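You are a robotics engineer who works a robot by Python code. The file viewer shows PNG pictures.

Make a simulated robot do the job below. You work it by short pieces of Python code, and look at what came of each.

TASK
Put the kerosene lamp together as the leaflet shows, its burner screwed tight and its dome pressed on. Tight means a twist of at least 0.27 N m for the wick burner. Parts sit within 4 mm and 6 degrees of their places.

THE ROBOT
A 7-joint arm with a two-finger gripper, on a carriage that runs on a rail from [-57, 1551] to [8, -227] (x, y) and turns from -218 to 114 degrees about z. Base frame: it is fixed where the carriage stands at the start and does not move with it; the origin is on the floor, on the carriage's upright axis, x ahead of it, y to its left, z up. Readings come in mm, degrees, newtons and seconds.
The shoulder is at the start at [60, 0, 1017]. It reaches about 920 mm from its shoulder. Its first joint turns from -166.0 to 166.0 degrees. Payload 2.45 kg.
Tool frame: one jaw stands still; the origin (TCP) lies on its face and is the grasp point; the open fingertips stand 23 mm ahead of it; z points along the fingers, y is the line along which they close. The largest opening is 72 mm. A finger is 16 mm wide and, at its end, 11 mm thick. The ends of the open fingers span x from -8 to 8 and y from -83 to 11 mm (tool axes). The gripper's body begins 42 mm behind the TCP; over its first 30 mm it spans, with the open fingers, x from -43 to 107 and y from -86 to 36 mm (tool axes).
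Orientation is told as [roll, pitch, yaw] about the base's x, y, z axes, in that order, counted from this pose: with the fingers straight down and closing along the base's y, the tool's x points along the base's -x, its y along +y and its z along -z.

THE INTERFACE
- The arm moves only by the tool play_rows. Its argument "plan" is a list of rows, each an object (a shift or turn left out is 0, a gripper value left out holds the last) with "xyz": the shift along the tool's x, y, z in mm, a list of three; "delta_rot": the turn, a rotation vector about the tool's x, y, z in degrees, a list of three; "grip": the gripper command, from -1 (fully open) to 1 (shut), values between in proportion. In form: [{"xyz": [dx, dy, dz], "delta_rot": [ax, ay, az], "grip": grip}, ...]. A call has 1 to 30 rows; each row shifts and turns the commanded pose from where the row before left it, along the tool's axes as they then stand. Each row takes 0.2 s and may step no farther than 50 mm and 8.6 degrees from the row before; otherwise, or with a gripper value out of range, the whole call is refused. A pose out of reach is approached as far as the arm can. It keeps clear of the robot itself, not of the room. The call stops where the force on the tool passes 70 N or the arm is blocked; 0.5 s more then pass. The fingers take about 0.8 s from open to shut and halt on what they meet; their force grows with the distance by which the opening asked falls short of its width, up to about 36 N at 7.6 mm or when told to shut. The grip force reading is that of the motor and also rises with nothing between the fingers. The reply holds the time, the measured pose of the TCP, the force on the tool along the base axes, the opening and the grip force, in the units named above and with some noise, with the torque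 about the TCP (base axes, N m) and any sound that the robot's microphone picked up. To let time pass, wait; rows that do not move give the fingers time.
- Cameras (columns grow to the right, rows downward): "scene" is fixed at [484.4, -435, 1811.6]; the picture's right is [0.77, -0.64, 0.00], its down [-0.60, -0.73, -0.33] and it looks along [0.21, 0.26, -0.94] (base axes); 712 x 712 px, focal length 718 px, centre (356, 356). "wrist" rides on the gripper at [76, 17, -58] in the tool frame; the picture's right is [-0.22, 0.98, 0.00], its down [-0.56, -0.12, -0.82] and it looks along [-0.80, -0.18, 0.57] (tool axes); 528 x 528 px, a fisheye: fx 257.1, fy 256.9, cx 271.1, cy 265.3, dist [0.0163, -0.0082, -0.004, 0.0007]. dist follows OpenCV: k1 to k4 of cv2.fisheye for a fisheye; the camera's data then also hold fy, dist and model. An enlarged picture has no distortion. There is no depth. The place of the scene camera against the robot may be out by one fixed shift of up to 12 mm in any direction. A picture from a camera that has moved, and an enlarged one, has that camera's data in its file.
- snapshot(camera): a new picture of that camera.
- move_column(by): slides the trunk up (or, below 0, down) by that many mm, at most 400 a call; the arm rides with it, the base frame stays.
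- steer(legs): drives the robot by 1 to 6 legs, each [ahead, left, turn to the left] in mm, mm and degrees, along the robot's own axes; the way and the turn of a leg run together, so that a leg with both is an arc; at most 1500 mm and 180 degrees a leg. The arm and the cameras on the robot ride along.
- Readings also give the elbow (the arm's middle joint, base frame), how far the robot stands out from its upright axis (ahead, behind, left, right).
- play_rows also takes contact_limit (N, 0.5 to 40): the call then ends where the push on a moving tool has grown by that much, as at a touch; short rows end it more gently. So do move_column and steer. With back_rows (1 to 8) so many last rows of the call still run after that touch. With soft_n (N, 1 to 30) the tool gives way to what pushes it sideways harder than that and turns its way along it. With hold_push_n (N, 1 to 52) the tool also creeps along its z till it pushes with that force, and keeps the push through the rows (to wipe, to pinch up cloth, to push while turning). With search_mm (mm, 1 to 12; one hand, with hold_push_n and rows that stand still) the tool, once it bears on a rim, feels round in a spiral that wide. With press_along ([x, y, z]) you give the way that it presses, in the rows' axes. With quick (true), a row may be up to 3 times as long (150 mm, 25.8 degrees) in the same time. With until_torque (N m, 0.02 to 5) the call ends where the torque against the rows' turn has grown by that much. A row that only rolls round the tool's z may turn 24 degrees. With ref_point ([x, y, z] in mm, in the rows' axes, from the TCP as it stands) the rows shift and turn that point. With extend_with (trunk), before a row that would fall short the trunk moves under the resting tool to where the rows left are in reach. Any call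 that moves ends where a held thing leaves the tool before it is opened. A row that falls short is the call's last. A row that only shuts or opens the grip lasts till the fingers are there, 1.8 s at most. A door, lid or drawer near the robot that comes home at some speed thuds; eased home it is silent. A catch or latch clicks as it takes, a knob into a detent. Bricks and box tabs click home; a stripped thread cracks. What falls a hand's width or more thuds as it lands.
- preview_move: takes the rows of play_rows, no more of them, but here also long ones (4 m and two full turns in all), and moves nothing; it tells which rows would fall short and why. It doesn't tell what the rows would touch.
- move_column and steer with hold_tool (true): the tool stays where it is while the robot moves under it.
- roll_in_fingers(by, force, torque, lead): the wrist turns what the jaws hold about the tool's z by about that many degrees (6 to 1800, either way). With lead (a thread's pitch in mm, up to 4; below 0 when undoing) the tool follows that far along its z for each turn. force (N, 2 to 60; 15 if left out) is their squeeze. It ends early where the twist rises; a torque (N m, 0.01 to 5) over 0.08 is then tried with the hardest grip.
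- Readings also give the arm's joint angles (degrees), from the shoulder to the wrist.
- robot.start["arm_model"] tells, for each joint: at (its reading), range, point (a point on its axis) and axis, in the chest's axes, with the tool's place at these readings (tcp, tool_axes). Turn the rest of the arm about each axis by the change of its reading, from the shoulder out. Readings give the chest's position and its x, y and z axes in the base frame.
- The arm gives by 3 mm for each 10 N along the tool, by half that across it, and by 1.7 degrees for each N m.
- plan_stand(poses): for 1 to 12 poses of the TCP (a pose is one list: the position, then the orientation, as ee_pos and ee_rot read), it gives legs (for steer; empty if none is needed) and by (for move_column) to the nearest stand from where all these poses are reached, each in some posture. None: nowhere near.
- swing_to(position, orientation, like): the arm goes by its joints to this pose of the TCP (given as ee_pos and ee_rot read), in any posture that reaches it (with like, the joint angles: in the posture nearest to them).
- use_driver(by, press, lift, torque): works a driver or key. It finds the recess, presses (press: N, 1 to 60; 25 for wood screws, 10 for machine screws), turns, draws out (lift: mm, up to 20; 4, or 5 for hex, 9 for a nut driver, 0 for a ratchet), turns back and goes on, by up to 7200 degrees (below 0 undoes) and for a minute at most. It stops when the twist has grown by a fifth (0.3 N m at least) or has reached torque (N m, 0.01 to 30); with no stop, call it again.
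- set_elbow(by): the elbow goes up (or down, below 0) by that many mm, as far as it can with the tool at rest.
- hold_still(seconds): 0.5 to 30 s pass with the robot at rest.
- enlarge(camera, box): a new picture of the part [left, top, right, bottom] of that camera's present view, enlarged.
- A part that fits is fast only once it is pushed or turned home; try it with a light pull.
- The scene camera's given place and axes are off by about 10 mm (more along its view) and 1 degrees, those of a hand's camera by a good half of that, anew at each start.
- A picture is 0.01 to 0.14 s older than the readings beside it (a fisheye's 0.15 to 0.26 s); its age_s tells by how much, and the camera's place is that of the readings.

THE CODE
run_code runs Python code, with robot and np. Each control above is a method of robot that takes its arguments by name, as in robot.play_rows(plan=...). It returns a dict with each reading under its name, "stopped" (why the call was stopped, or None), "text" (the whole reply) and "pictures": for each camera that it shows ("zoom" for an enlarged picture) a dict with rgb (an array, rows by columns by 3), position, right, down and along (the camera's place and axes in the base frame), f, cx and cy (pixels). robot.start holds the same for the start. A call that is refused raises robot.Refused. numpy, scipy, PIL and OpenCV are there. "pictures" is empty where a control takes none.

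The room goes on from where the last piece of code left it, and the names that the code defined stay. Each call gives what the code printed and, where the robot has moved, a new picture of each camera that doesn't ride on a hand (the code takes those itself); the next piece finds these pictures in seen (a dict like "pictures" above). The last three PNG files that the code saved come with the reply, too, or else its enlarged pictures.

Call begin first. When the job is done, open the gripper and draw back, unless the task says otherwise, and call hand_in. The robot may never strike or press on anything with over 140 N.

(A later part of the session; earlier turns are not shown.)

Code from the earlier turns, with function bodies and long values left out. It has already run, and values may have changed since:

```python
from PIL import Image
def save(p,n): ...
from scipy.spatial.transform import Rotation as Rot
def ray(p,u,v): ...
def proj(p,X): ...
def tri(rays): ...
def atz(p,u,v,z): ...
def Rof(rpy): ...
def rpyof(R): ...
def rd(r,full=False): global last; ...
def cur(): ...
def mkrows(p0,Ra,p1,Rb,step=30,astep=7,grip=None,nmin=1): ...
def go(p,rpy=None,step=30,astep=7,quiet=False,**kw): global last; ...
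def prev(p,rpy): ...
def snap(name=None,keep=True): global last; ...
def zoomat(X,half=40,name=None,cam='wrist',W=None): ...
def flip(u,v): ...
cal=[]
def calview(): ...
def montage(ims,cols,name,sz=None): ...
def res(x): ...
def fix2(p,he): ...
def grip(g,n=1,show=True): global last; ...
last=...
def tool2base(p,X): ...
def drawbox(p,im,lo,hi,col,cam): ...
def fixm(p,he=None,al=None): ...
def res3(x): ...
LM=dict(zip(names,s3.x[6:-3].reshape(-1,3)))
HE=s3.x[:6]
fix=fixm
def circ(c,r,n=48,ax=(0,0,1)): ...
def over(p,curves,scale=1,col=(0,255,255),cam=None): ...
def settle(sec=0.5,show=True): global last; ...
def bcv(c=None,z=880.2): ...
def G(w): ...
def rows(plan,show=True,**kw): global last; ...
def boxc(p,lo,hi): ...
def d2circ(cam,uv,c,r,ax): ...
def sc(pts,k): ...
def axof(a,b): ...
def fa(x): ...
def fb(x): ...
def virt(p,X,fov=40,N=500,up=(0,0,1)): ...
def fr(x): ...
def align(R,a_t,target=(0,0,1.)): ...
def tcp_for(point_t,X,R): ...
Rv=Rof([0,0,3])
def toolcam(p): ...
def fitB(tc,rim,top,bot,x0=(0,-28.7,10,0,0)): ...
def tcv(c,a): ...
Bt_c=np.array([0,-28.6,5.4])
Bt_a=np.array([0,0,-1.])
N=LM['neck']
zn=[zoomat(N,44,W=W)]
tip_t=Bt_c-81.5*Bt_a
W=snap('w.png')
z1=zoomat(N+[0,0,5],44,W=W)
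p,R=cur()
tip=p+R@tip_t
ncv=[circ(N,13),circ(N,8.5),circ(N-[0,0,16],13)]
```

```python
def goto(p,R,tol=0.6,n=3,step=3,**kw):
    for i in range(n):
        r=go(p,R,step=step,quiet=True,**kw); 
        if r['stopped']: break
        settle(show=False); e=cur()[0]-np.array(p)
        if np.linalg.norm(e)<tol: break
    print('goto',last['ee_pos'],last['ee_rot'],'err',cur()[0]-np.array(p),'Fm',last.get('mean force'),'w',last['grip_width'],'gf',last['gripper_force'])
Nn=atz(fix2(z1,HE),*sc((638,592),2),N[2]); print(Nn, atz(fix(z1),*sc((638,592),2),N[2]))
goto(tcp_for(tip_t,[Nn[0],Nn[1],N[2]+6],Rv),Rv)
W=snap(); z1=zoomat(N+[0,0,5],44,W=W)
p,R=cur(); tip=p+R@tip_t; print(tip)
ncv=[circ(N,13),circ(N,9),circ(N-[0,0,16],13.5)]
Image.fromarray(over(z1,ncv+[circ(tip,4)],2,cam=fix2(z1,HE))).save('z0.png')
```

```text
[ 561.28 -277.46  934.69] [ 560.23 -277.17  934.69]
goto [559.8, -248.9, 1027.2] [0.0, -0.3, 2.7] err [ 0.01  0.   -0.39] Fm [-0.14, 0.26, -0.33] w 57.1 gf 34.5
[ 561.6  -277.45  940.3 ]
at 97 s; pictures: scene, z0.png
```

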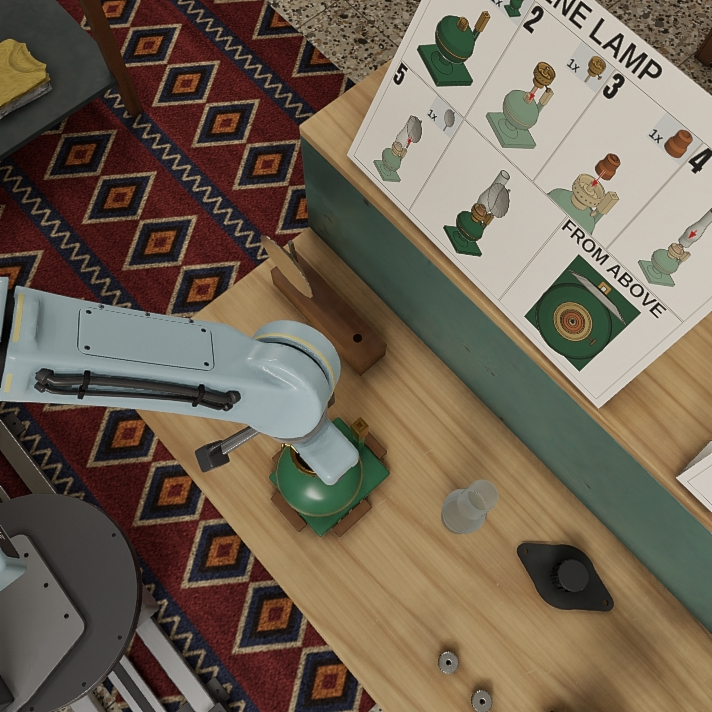

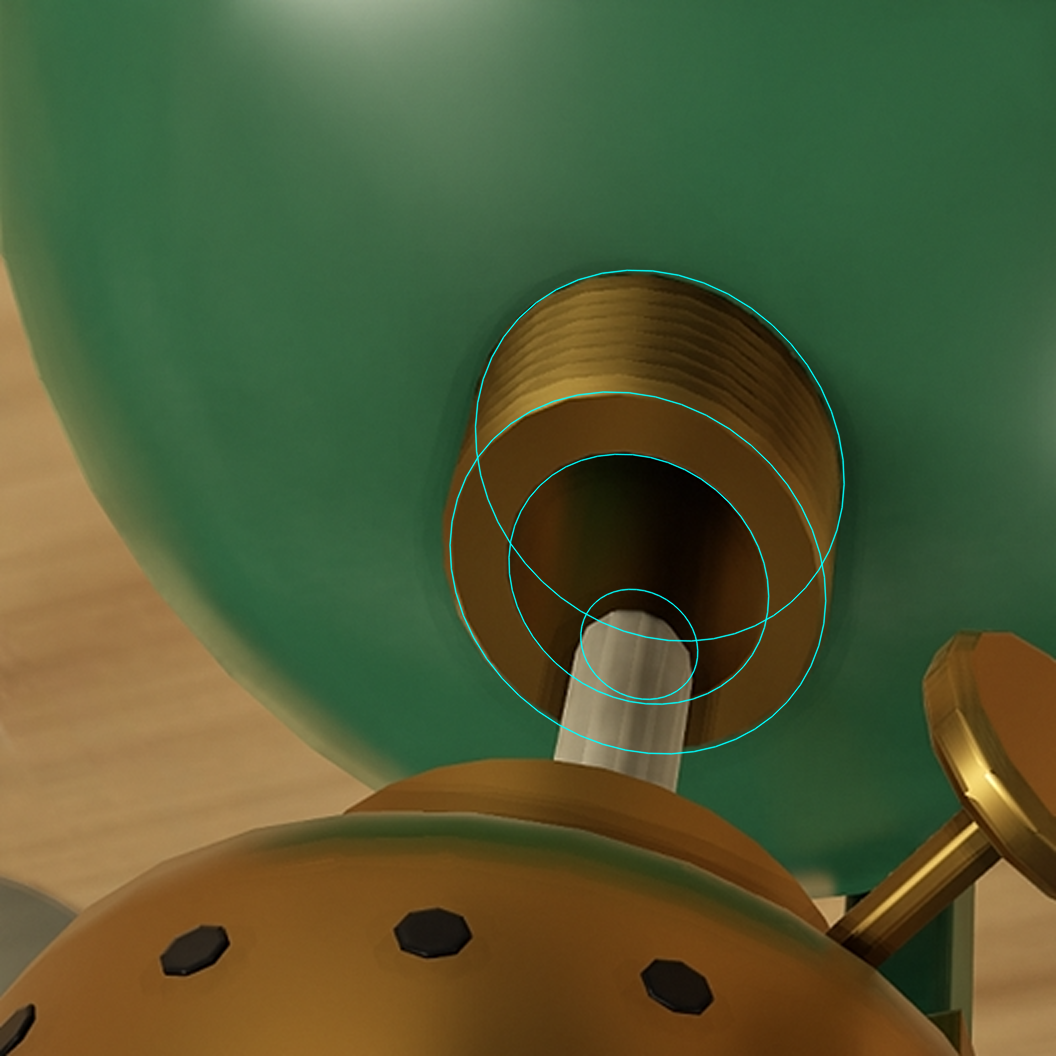

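```python
Rs=Rof([0,0.2,3])
col_t=Bt_c-43.5*Bt_a
go(tcp_for(col_t,N+[-0.3,0,20],Rs),Rs,step=5,contact_limit=3)
goto(tcp_for(col_t,N+[-0.3,0,4],Rs),Rs,contact_limit=3)
W=snap('w.png'); z1=zoomat(N+[0,0,0],44,W=W)
p,R=cur(); col=p+R@col_t; print(col)
Image.fromarray(over(z1,ncv+[circ(col,17)],2,cam=fix2(z1,HE))).save('z0.png')
```

```text
t 99.0 pos [559.5, -249.8, 1004.3] rot [0.0, 0.4, 3.2] F [-0.4, 1.0, -1.2] M [0.05, -0.01, -0.04] w 57.1 gf 34.2 stop None
goto [559.4, -247.7, 988.4] [-0.2, 0.2, 3.2] err [0.64 1.36 0.81] Fm [0.04, 0.2, -0.54] w 57.1 gf 34.0
[ 560.84 -276.44  939.6 ]
at 103 s; pictures: scene, w.png, z0.png
```

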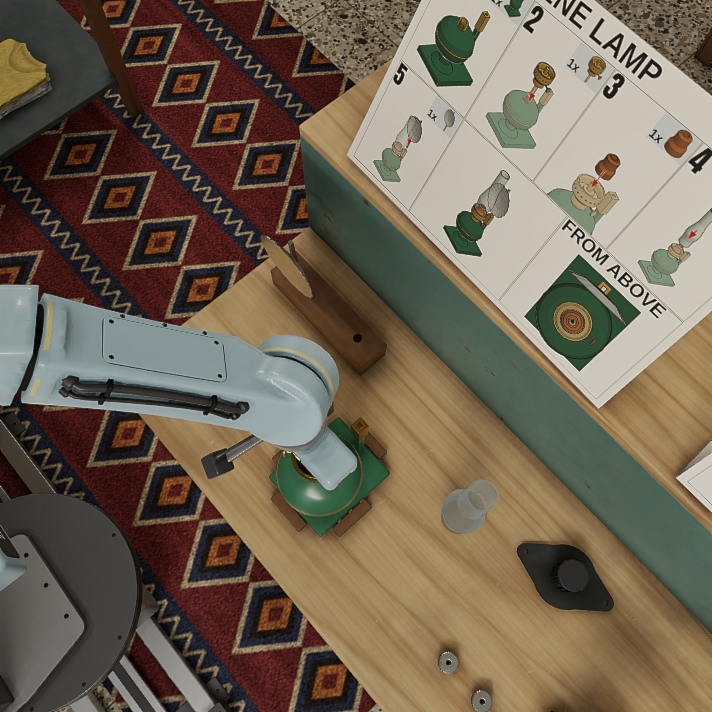

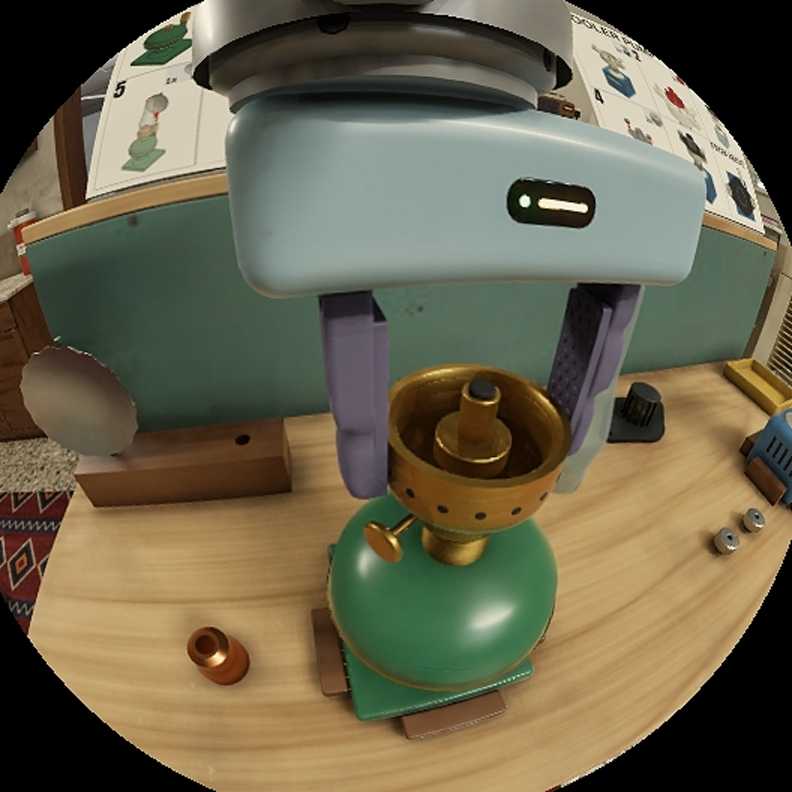

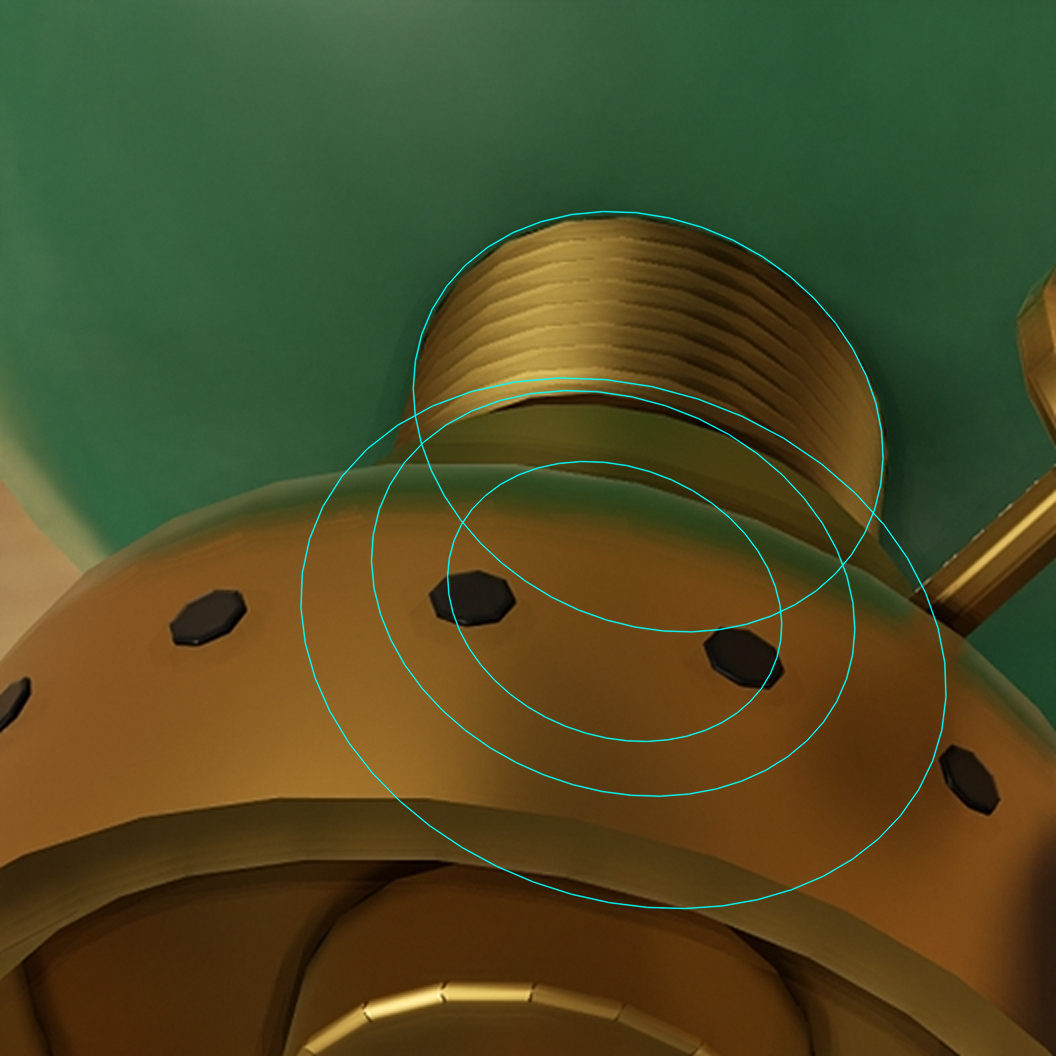

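```python
rows([{'xyz':[0.3,-0.6,0]},{'xyz':[0.3,-0.6,0]}]); settle()
r=rows([{'xyz':[0,0,1]}]*14,contact_limit=4); settle()
W=snap(); z1=zoomat(N+[0,0,0],44,W=W)
col_t=Bt_c-42*Bt_a
p,R=cur(); col=p+R@col_t; print(col)
Image.fromarray(over(z1,ncv+[circ(col,17)],2,cam=fix2(z1,HE))).save('z0.png')
```

```text
t 103.9 pos [558.3, -248.7, 987.6] rot [-0.2, 0.2, 3.2] F [-1.0, -0.1, -0.6] M [0.01, -0.01, 0.0] w 57.1 gf 34.4 stop None
  settled [558.4, -248.6, 987.7] [-0.2, 0.2, 3.2] Fm [-0.05, -0.53, -0.82] M [0.01, -0.03, 0.02] w 57.1 gf 34.7
t 107.3 pos [558.4, -250.1, 980.4] rot [-0.2, 0.2, 3.2] F [1.0, 0.6, -1.2] M [0.05, 0.0, -0.02] w 57.1 gf 33.9 stop stopped in row 12: the force on the tool changed by as much as was asked; the commanded pose now lies on the row's line, as far along as the tool got
  settled [558.4, -250.1, 980.5] [-0.2, 0.2, 3.2] Fm [-0.02, 0.12, -0.99] M [0.03, -0.01, -0.03] w 57.1 gf 34.7
[ 559.84 -278.83  933.2 ]
at 108 s; pictures: scene, z0.png
```

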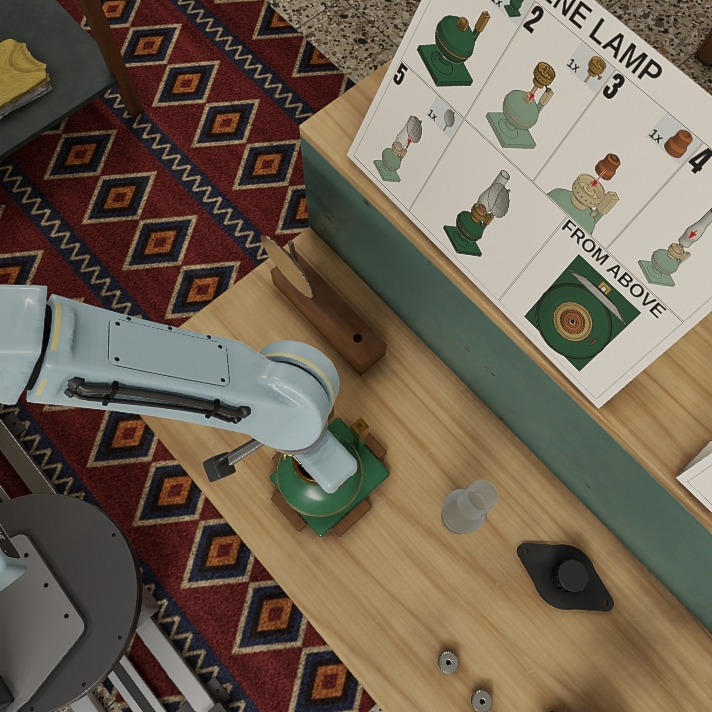

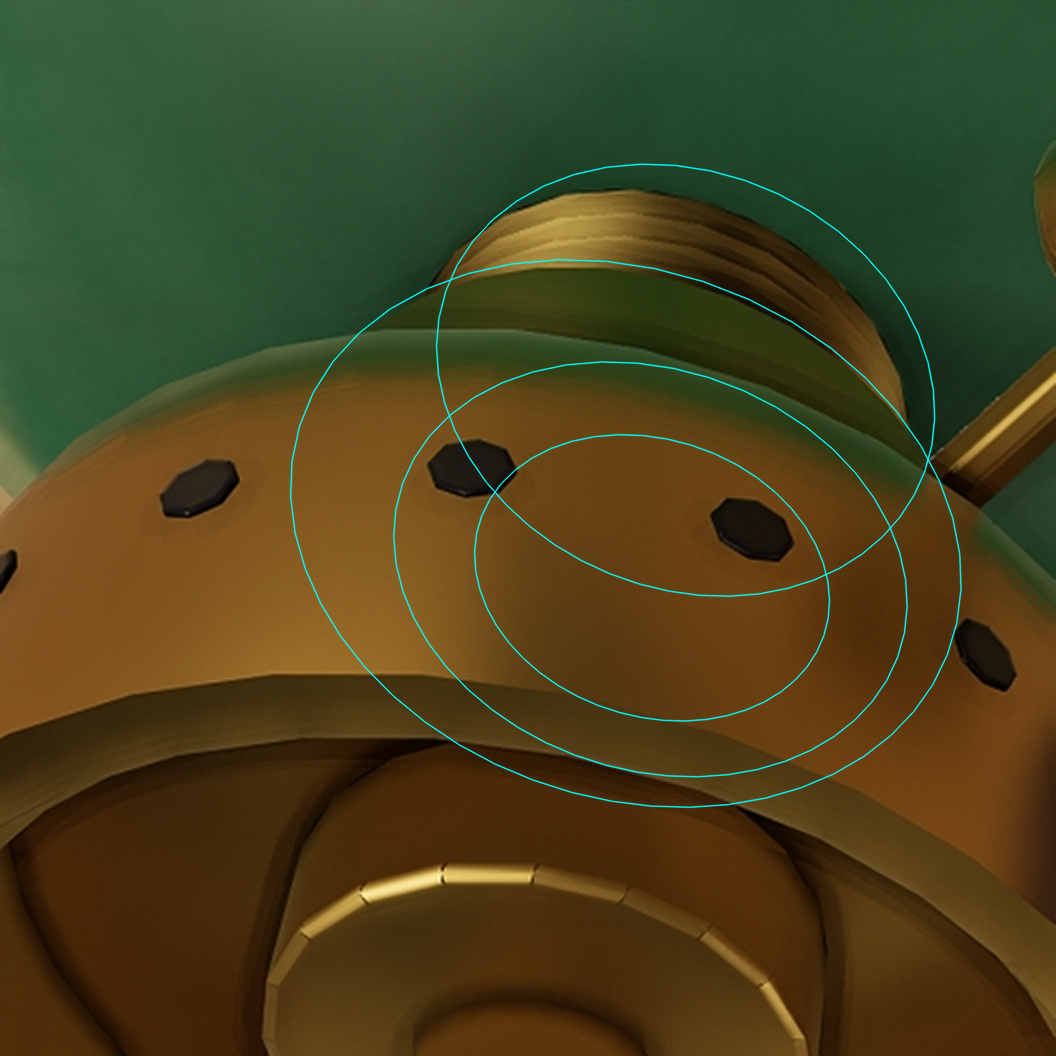

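```python
r=rows([{}]*10,hold_push_n=8); print(r['text']); 
W=snap(); z1=zoomat(N+[0,0,0],44,W=W)
p,R=cur(); col=p+R@col_t; print(col)
Image.fromarray(over(z1,ncv+[circ(col,17)],2,cam=fix2(z1,HE))).save('z0.png')
```

```text
t 109.9 pos [558.1, -248.4, 978.9] rot [-0.1, 0.1, 3.2] F [0.5, 0.6, 8.9] M [0.28, 0.19, 0.06] w 57.1 gf 34.3 stop None
clock: 109.9
ee_pos: [558.1, -248.4, 978.9]
ee_rot: [-0.1, 0.1, 3.2]
ft_force: [0.5, 0.6, 8.9]
mean force: [0.06, 0.07, 6.45]
moment: [0.28, 0.19, 0.06]
grip_width: 57.1
gripper_force: 34.3
joint angles: [11.8, 38.5, -23.0, 89.5, -0.6, 65.1, -61.0]
elbow: [331.6, -74.0, 1313.5]
joints allow a turn about the tool's z of: [320.0, -150.0]
trunk travel left (down, up): [-500.0, 90.0]
robot x, y, heading: [-1.9, -1.4, 0.1]
stands out: [622.0, 228.0, 1766.0, 442.0]
chest position: [0.1, 0.5, 1017.5]
chest axes: [[1.0, 0.0, 0.0004], [0.0, 1.0, -0.0002], [-0.0004, 0.0002, 1.0]]
[ 559.62 -277.04  931.55]
at 110 s; pictures: scene, z0.png
```

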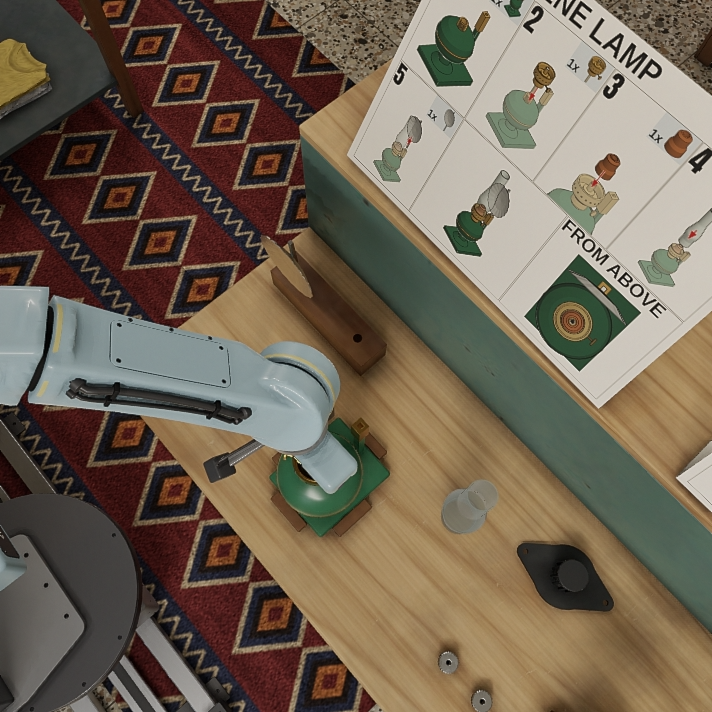

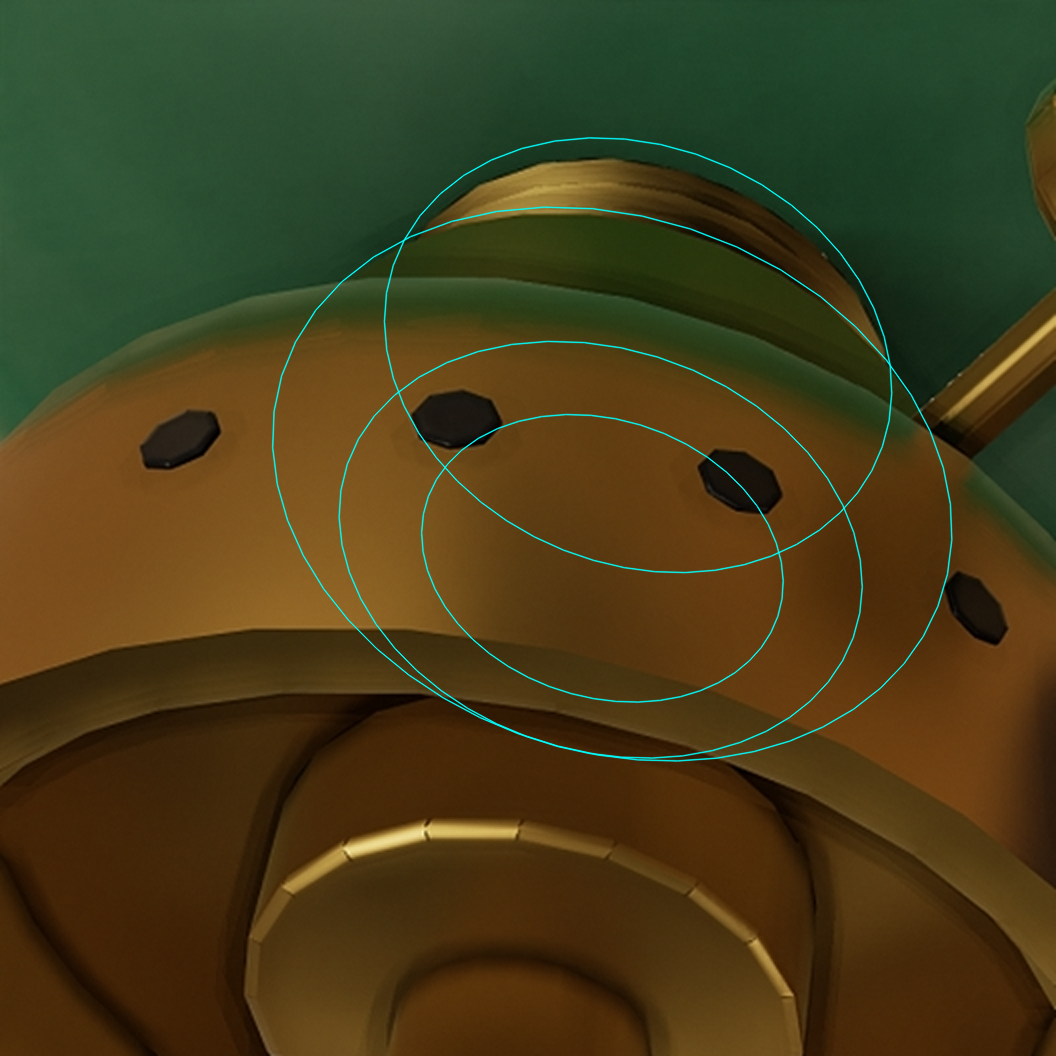

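```python
def axM(r,pt_t=(0,-28.6,0)):
    R=Rof(r['ee_rot']); F=np.array(r['ft_force']); M=np.array(r['moment'])
    return M-np.cross(R@np.array(pt_t)/1000,F)
def st():
    p,R=cur(); print('  axis at',p+R@Bt_c,'M about axis pt',axM(last))
try:
    r=rows([{'delta_rot':[0,0,6]}]*15,ref_point=[0,-28.6,0],hold_push_n=5,until_torque=0.25); print(r['text']); st()
except robot.Refused as e: print(e)
W=snap('w.png')
```

```text
t 113.3 pos [589.2, -275.3, 977.7] rot [0.0, 0.0, -86.8] F [0.6, 2.1, 4.0] M [0.04, 0.11, -0.01] w 57.1 gf 33.2 stop None
clock: 113.3
ee_pos: [589.2, -275.3, 977.7]
ee_rot: [0.0, 0.0, -86.8]
ft_force: [0.6, 2.1, 4.0]
moment: [0.04, 0.11, -0.01]
grip_width: 57.1
gripper_force: 33.2
joint angles: [2.8, 49.4, -45.6, 79.2, 14.1, 78.5, 11.8]
elbow: [384.3, -44.1, 1261.4]
joints allow a turn about the tool's z of: [230.0, -230.0]
trunk travel left (down, up): [-500.0, 90.0]
robot x, y, heading: [-1.9, -1.4, 0.1]
stands out: [650.0, 228.0, 1766.0, 442.0]
chest position: [0.4, 0.5, 1017.5]
chest axes: [[1.0, 0.0, 0.0001], [0.0, 1.0, -0.0002], [-0.0001, 0.0002, 1.0]]
  axis at [ 560.64 -276.9   972.3 ] M about axis pt [ 0.05 -0.    0.05]
at 113 s; pictures: scene, w.png
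```

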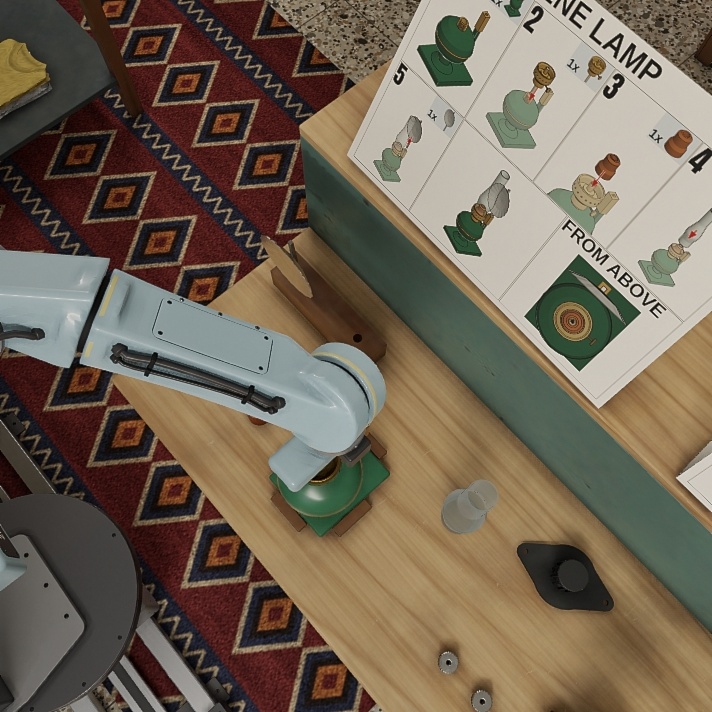

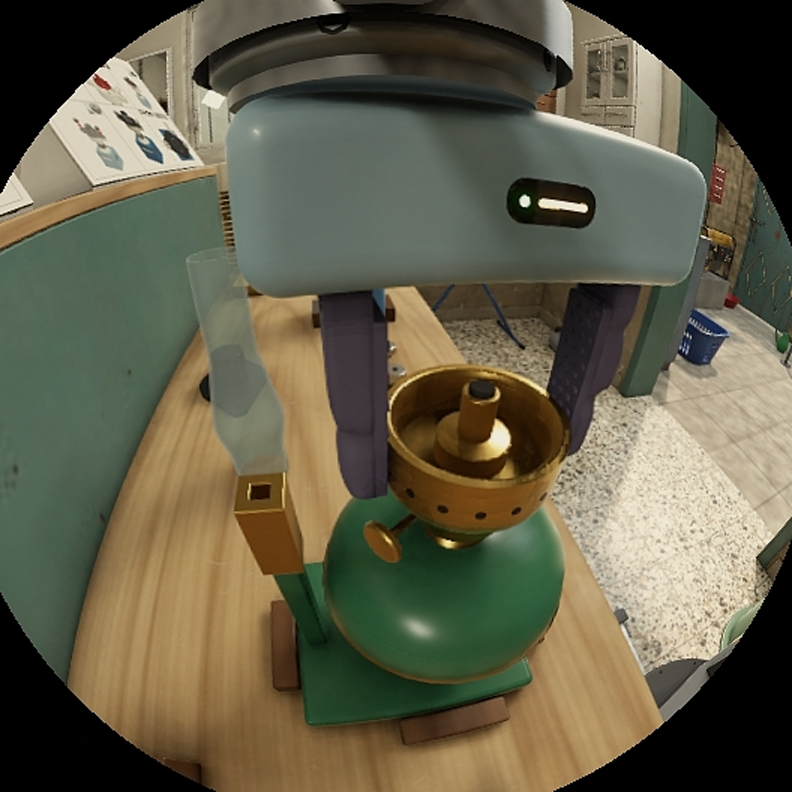

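```python
for i in range(2):
    r=rows([{'delta_rot':[0,0,6]}]*17,ref_point=[0,-28.6,0],hold_push_n=5,until_torque=0.25); st(); print(r['joint angles'])
    if r['stopped']: break
W=snap('w.png')
```

```text
t 117.1 pos [556.4, -306.5, 977.5] rot [0.1, 0.2, 171.2] F [4.8, 0.1, 3.3] M [0.02, 0.19, -0.02] w 57.1 gf 34.4 stop None
  axis at [ 560.79 -278.25  972.05] M about axis pt [-0.07  0.2   0.12]
[-3.6, 60.4, -71.6, 82.9, 30.0, 92.9, 90.2]
t 120.9 pos [532.6, -268.1, 975.7] rot [0.0, 0.1, 69.3] F [2.6, -1.6, 1.0] M [0.01, -0.04, 0.03] w 57.1 gf 34.7 stop None
  axis at [ 559.35 -278.22  970.3 ] M about axis pt [ 0.02 -0.01  0.05]
[-12.2, 75.9, -96.1, 92.8, 36.5, 116.8, 169.7]
at 121 s; pictures: scene, w.png
```

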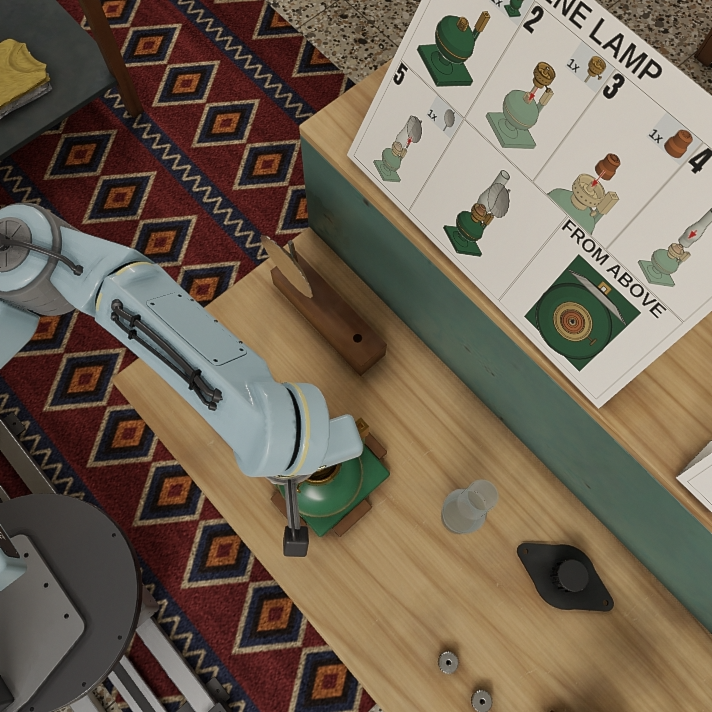

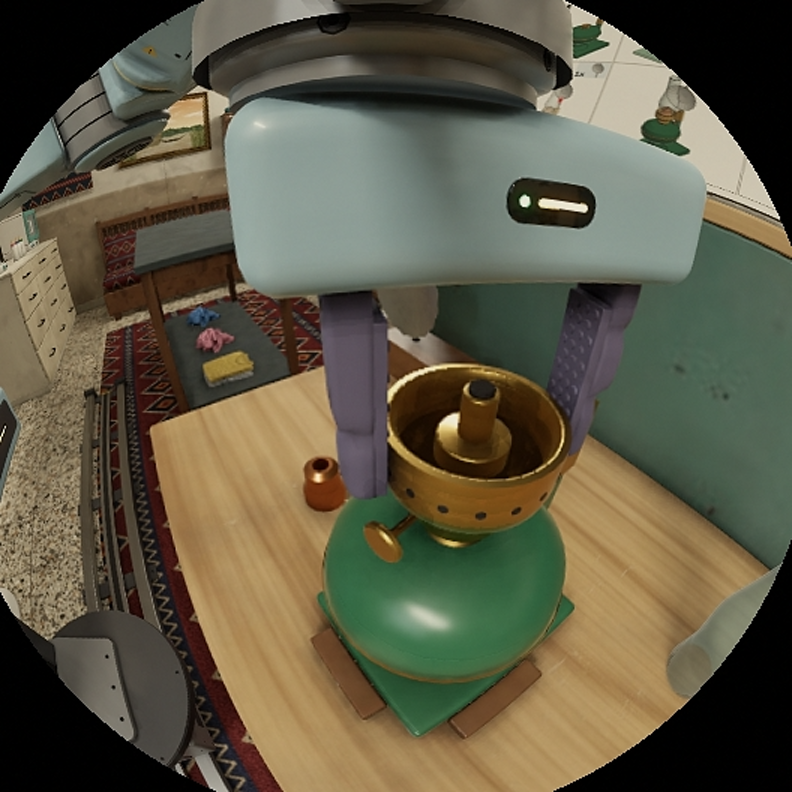

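```python
r=rows([{'xyz':[0,0,-0.6]}]*6,contact_limit=6); print(r['ft_force']); settle(); st()
print(r['text'])
```

```text
t 122.0 pos [532.7, -268.1, 975.7] rot [0.0, 0.1, 69.3] F [1.9, 0.4, 0.2] M [0.04, 0.05, 0.07] w 57.1 gf 34.8 stop stopped in row 3: the force on the tool changed by as much as was asked; the commanded pose now lies on the row's line, as far along as the tool got
[1.9, 0.4, 0.2]
  settled [532.7, -268.1, 975.7] [0.0, 0.1, 69.3] Fm [0.16, 0.59, 0.01] M [-0.01, 0.03, 0.01] w 57.1 gf 34.4
  axis at [ 559.45 -278.22  970.3 ] M about axis pt [-0.    0.05 -0.01]
clock: 122.0
ee_pos: [532.7, -268.1, 975.7]
ee_rot: [0.0, 0.1, 69.3]
ft_force: [1.9, 0.4, 0.2]
moment: [0.04, 0.05, 0.07]
grip_width: 57.1
gripper_force: 34.8
joint angles: [-12.1, 77.0, -96.9, 92.9, 36.7, 118.2, 168.6]
elbow: [451.0, 45.7, 1118.3]
joints allow a turn about the tool's z of: [40.0, -360.0]
trunk travel left (down, up): [-501.0, 89.0]
robot x, y, heading: [-1.9, -1.4, 0.1]
stands out: [614.0, 228.0, 1766.0, 442.0]
chest position: [-0.5, -0.3, 1019.0]
chest axes: [[1.0, 0.0, 0.0], [0.0, 1.0, 0.0], [0.0, 0.0, 1.0]]
stopped in row 3: the force on the tool changed by as much as was asked; the commanded pose now lies on the row's line, as far along as the tool got
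at 123 s; pictures: scene
```

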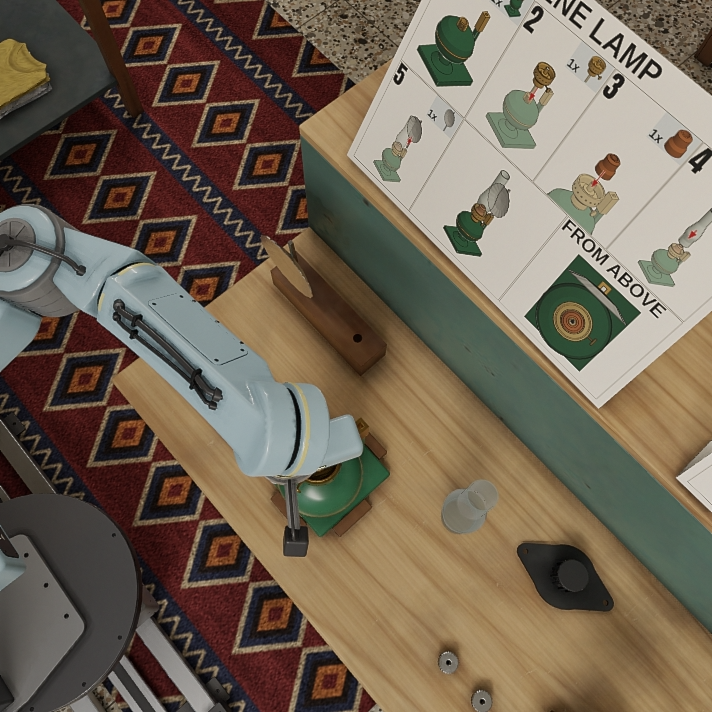

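```python
rows([{'grip':G(68)}]); rows([{'xyz':[0,2.5,-1]},{'xyz':[0,2.5,-1]}]); rows([{'xyz':[0,0,-8]}]*3)
for i in range(2):
    r=rows([{'delta_rot':[0,0,-7.35]}]*20,ref_point=[0,-33.6,0]); print(r['joint angles'],r['elbow'])
settle()
W=snap('w.png'); z1=zoomat([560.4,-277.6,960],90,W=W)
Image.fromarray(over(z1,bcv(np.array([560.4,-277.6]),970.3),2,cam=fix2(z1,HE))).save('z0.png')
```

```text
t 123.1 pos [532.3, -268.0, 975.7] rot [0.0, 0.1, 69.3] F [0.2, 0.5, -1.2] M [0.02, 0.03, -0.01] w 67.9 gf 0.1 stop None
t 123.9 pos [527.5, -266.6, 978.8] rot [0.0, 0.2, 69.3] F [0.2, -1.0, -0.2] M [0.02, 0.02, 0.0] w 67.9 gf 0.0 stop None
t 124.9 pos [528.8, -267.4, 1003.1] rot [0.0, 0.1, 69.3] F [0.0, 0.5, -0.3] M [0.03, 0.0, -0.01] w 67.9 gf 0.1 stop None
t 129.3 pos [580.0, -303.9, 1002.5] rot [-0.1, 0.1, -143.8] F [-0.6, 0.2, -0.6] M [0.0, 0.0, -0.04] w 67.9 gf 0.1 stop None
[-0.5, 56.1, -64.0, 75.8, 22.1, 92.7, 53.5] [407.1, -31.9, 1228.8]
t 133.7 pos [557.1, -243.7, 1003.6] rot [0.2, -0.1, 3.1] F [0.0, -0.2, 0.0] M [0.04, 0.02, 0.0] w 67.9 gf 0.0 stop None
[10.9, 36.6, -24.1, 88.5, -2.2, 68.8, -61.4] [321.2, -67.0, 1321.9]
  settled [557.1, -243.5, 1003.6] [0.2, 0.1, 2.7] Fm [-0.32, -0.38, -0.33] M [0.0, -0.02, -0.01] w 67.9 gf 0.0
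at 134 s; pictures: scene, w.png, z0.png
```

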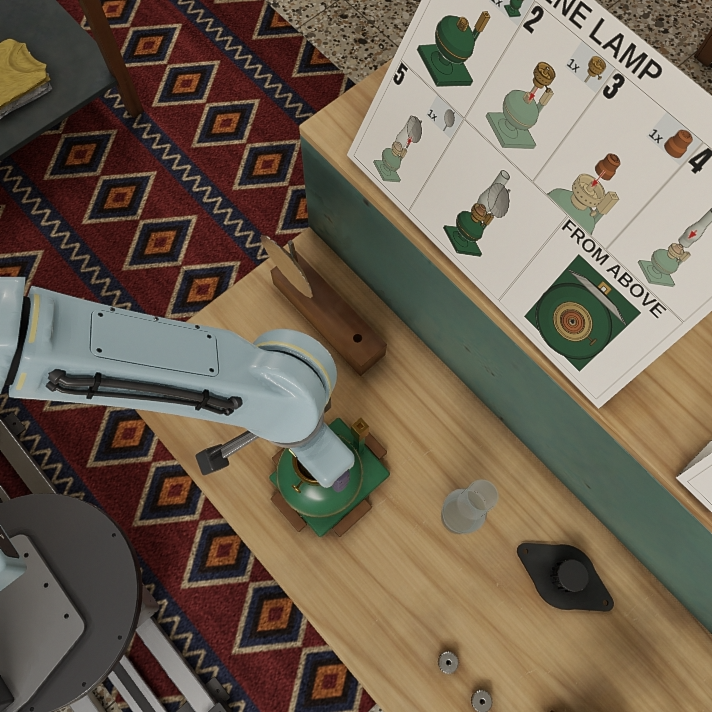

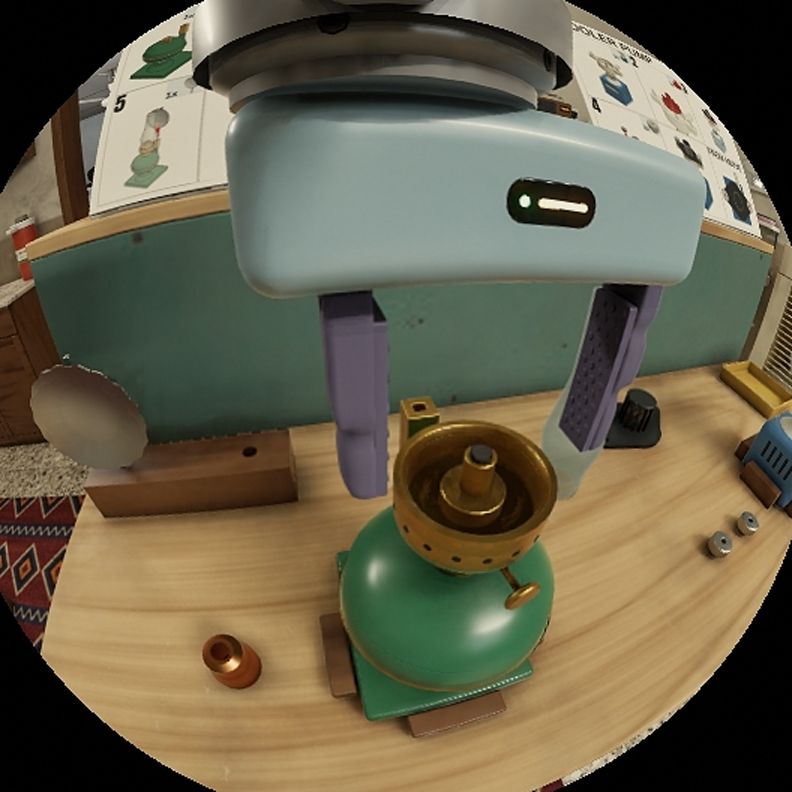

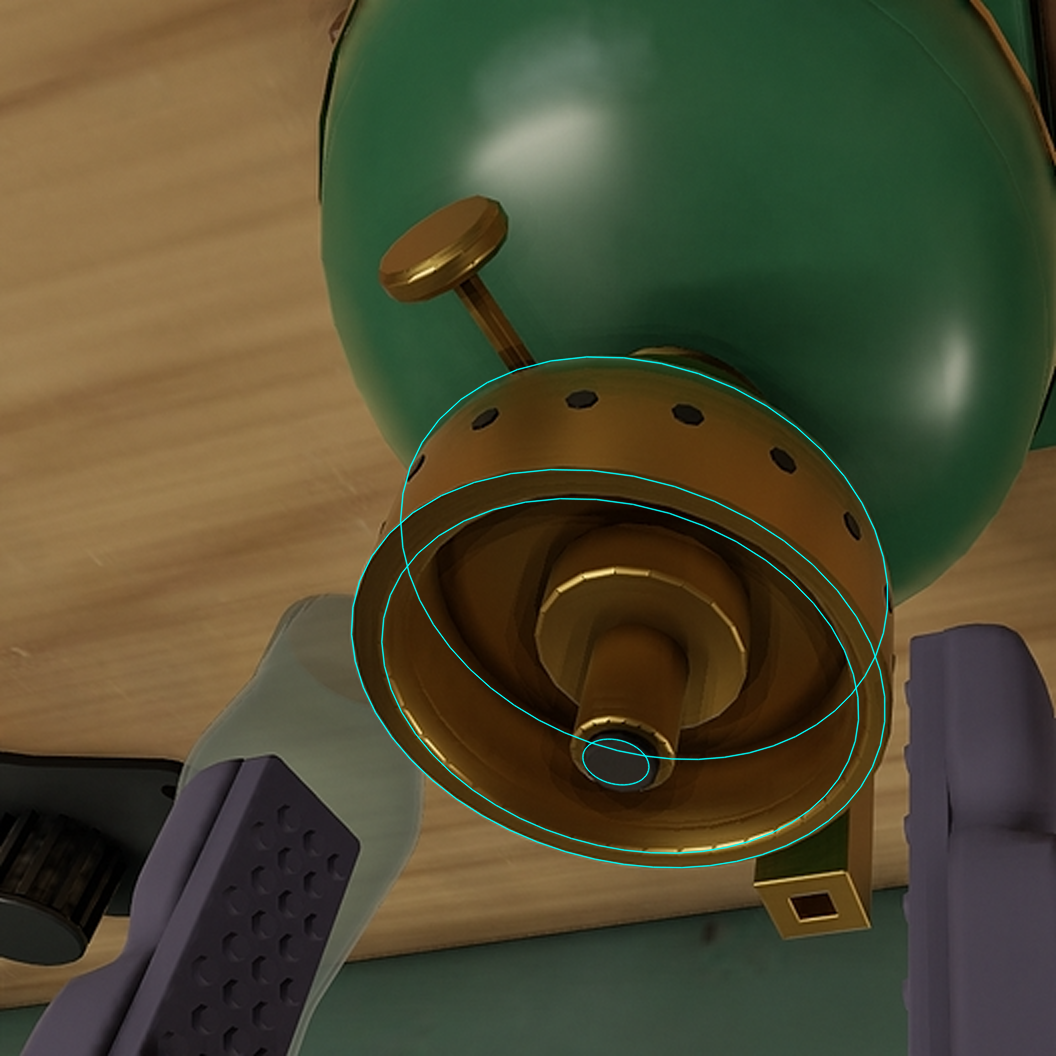

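```python
AX=np.array([560.3,-277.4])
def regrip(zr,yaw,depth=7.5):
    Rg=Rof([0,0,yaw])
    go(tcp_for(np.array([0,-33.5,0]),[*AX,zr+32],Rg),Rg,step=8,quiet=True)
    go(tcp_for(np.array([0,-32.5,0]),[*AX,zr+depth],Rg),Rg,step=5,contact_limit=4,quiet=True)
    goto(tcp_for(np.array([0,-29.3,0]),[*AX,zr+depth],Rg),Rg,step=1.5,n=1)
    rows([{'grip':G(55)}],show=False); rows([{'grip':1}],show=False); settle()
def release_up():
    rows([{'grip':G(68)}],show=False); rows([{'xyz':[0,2.5,-1]},{'xyz':[0,2.5,-1]}],show=False); rows([{'xyz':[0,0,-8]}]*3)
def unwind(deg):
    n=int(np.ceil(deg/8)); 
    while n>0:
        k=min(n,30); rows([{'delta_rot':[0,0,-deg/np.ceil(deg/8)]}]*k,ref_point=[0,-33.6,0],show=False); n-=k
    settle(show=False)
unwind(57)
regrip(970.3,60)
for i in range(2):
    r=rows([{'delta_rot':[0,0,6]}]*17,ref_point=[0,-28.6,0],hold_push_n=4,until_torque=0.22); st()
    if r['stopped']: break
W=snap('w.png')
```

```text
goto [534.7, -263.0, 978.5] [0.0, 0.0, 60.0] err [-0.23 -0.25  0.7 ] Fm [-0.11, 0.36, -0.03] w 67.9 gf 0.1
  settled [535.1, -262.9, 978.0] [-0.1, 0.0, 60.0] Fm [4.05, -2.91, -0.13] M [0.02, 0.0, -0.04] w 56.0 gf 33.9
t 147.7 pos [578.7, -257.2, 977.1] rot [0.0, 0.0, -41.7] F [1.6, -2.4, 4.9] M [0.08, 0.03, 0.14] w 56.0 gf 33.4 stop None
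  axis at [ 559.67 -278.55  971.7 ] M about axis pt [ 0.18 -0.06  0.06]
t 151.5 pos [576.2, -300.4, 978.2] rot [0.1, 0.0, -143.6] F [-1.1, -1.9, 2.4] M [0.02, 0.04, 0.13] w 56.0 gf 33.2 stop None
  axis at [ 559.23 -277.39  972.75] M about axis pt [-0.04 -0.    0.07]
at 151 s; pictures: scene, w.png
```

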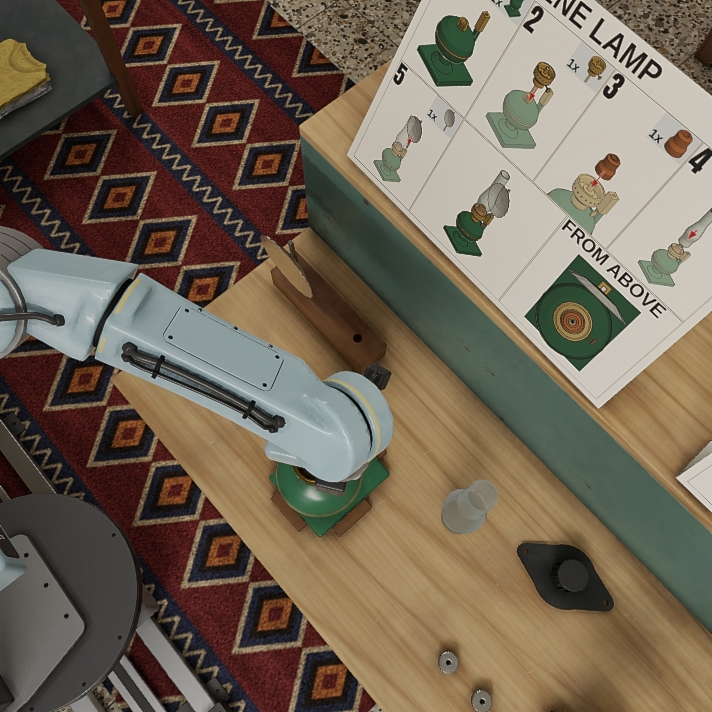

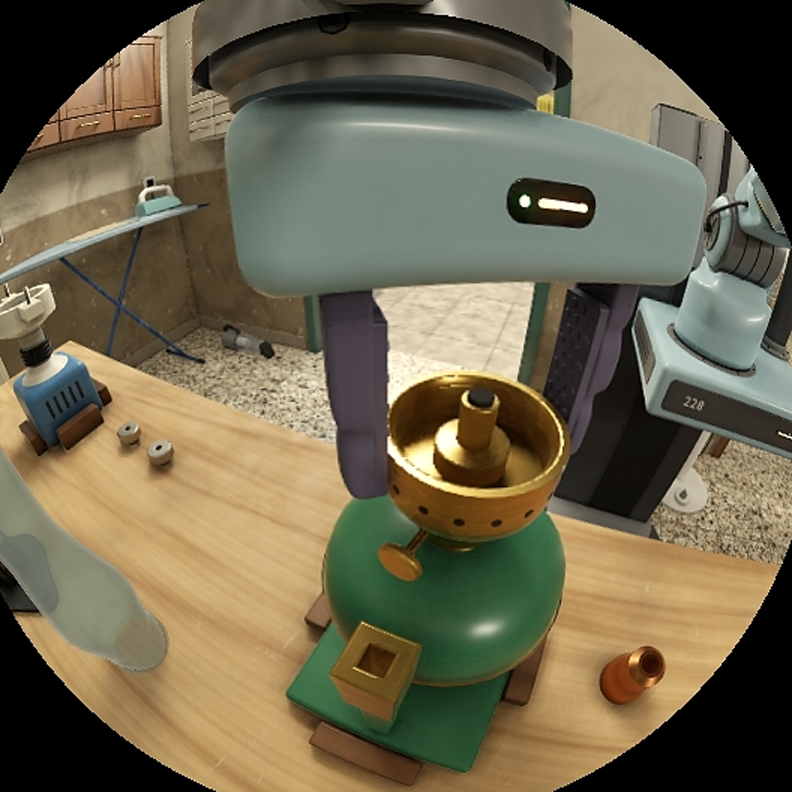

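```python
release_up(); unwind(146.6)
go([557.1,-243.5,1003.6],[0,0,3],step=2); settle()
W=snap(); z1b=zoomat([560.4,-277.6,960],90,W=W)
sk=np.array([628.5,-274.9,948.5])
def sq(c,h,yaw=2.3):
    R=Rot.from_euler('z',yaw,degrees=True).as_matrix(); return np.array([c+R@np.array([a*h,b*h,0]) for a,b in((1,1),(1,-1),(-1,-1),(-1,1),(1,1))])
cv=bcv(np.array([560.4,-277.6]),970.3)+[sq(sk,8),circ([560.4,-277.6,880],60.5)]
montage([over(z1,cv,1.5,cam=fix2(z1,HE)),over(z1b,cv,1.5,cam=fix2(z1b,HE))],2,'z0.png')
```

```text
t 153.9 pos [579.7, -303.1, 1002.9] rot [0.1, 0.1, -144.0] F [-0.4, 0.2, 0.8] M [0.0, 0.0, 0.0] w 67.9 gf 0.0 stop None
t 159.2 pos [557.3, -241.8, 1003.4] rot [0.0, -0.1, 3.2] F [-0.2, -0.1, -0.3] M [-0.02, -0.01, 0.02] w 67.9 gf 0.0 stop None
  settled [557.4, -241.7, 1003.4] [0.0, -0.1, 3.2] Fm [-0.26, -0.38, -0.51] M [0.0, 0.02, -0.01] w 67.9 gf 0.1
at 160 s; pictures: scene, z0.png
```

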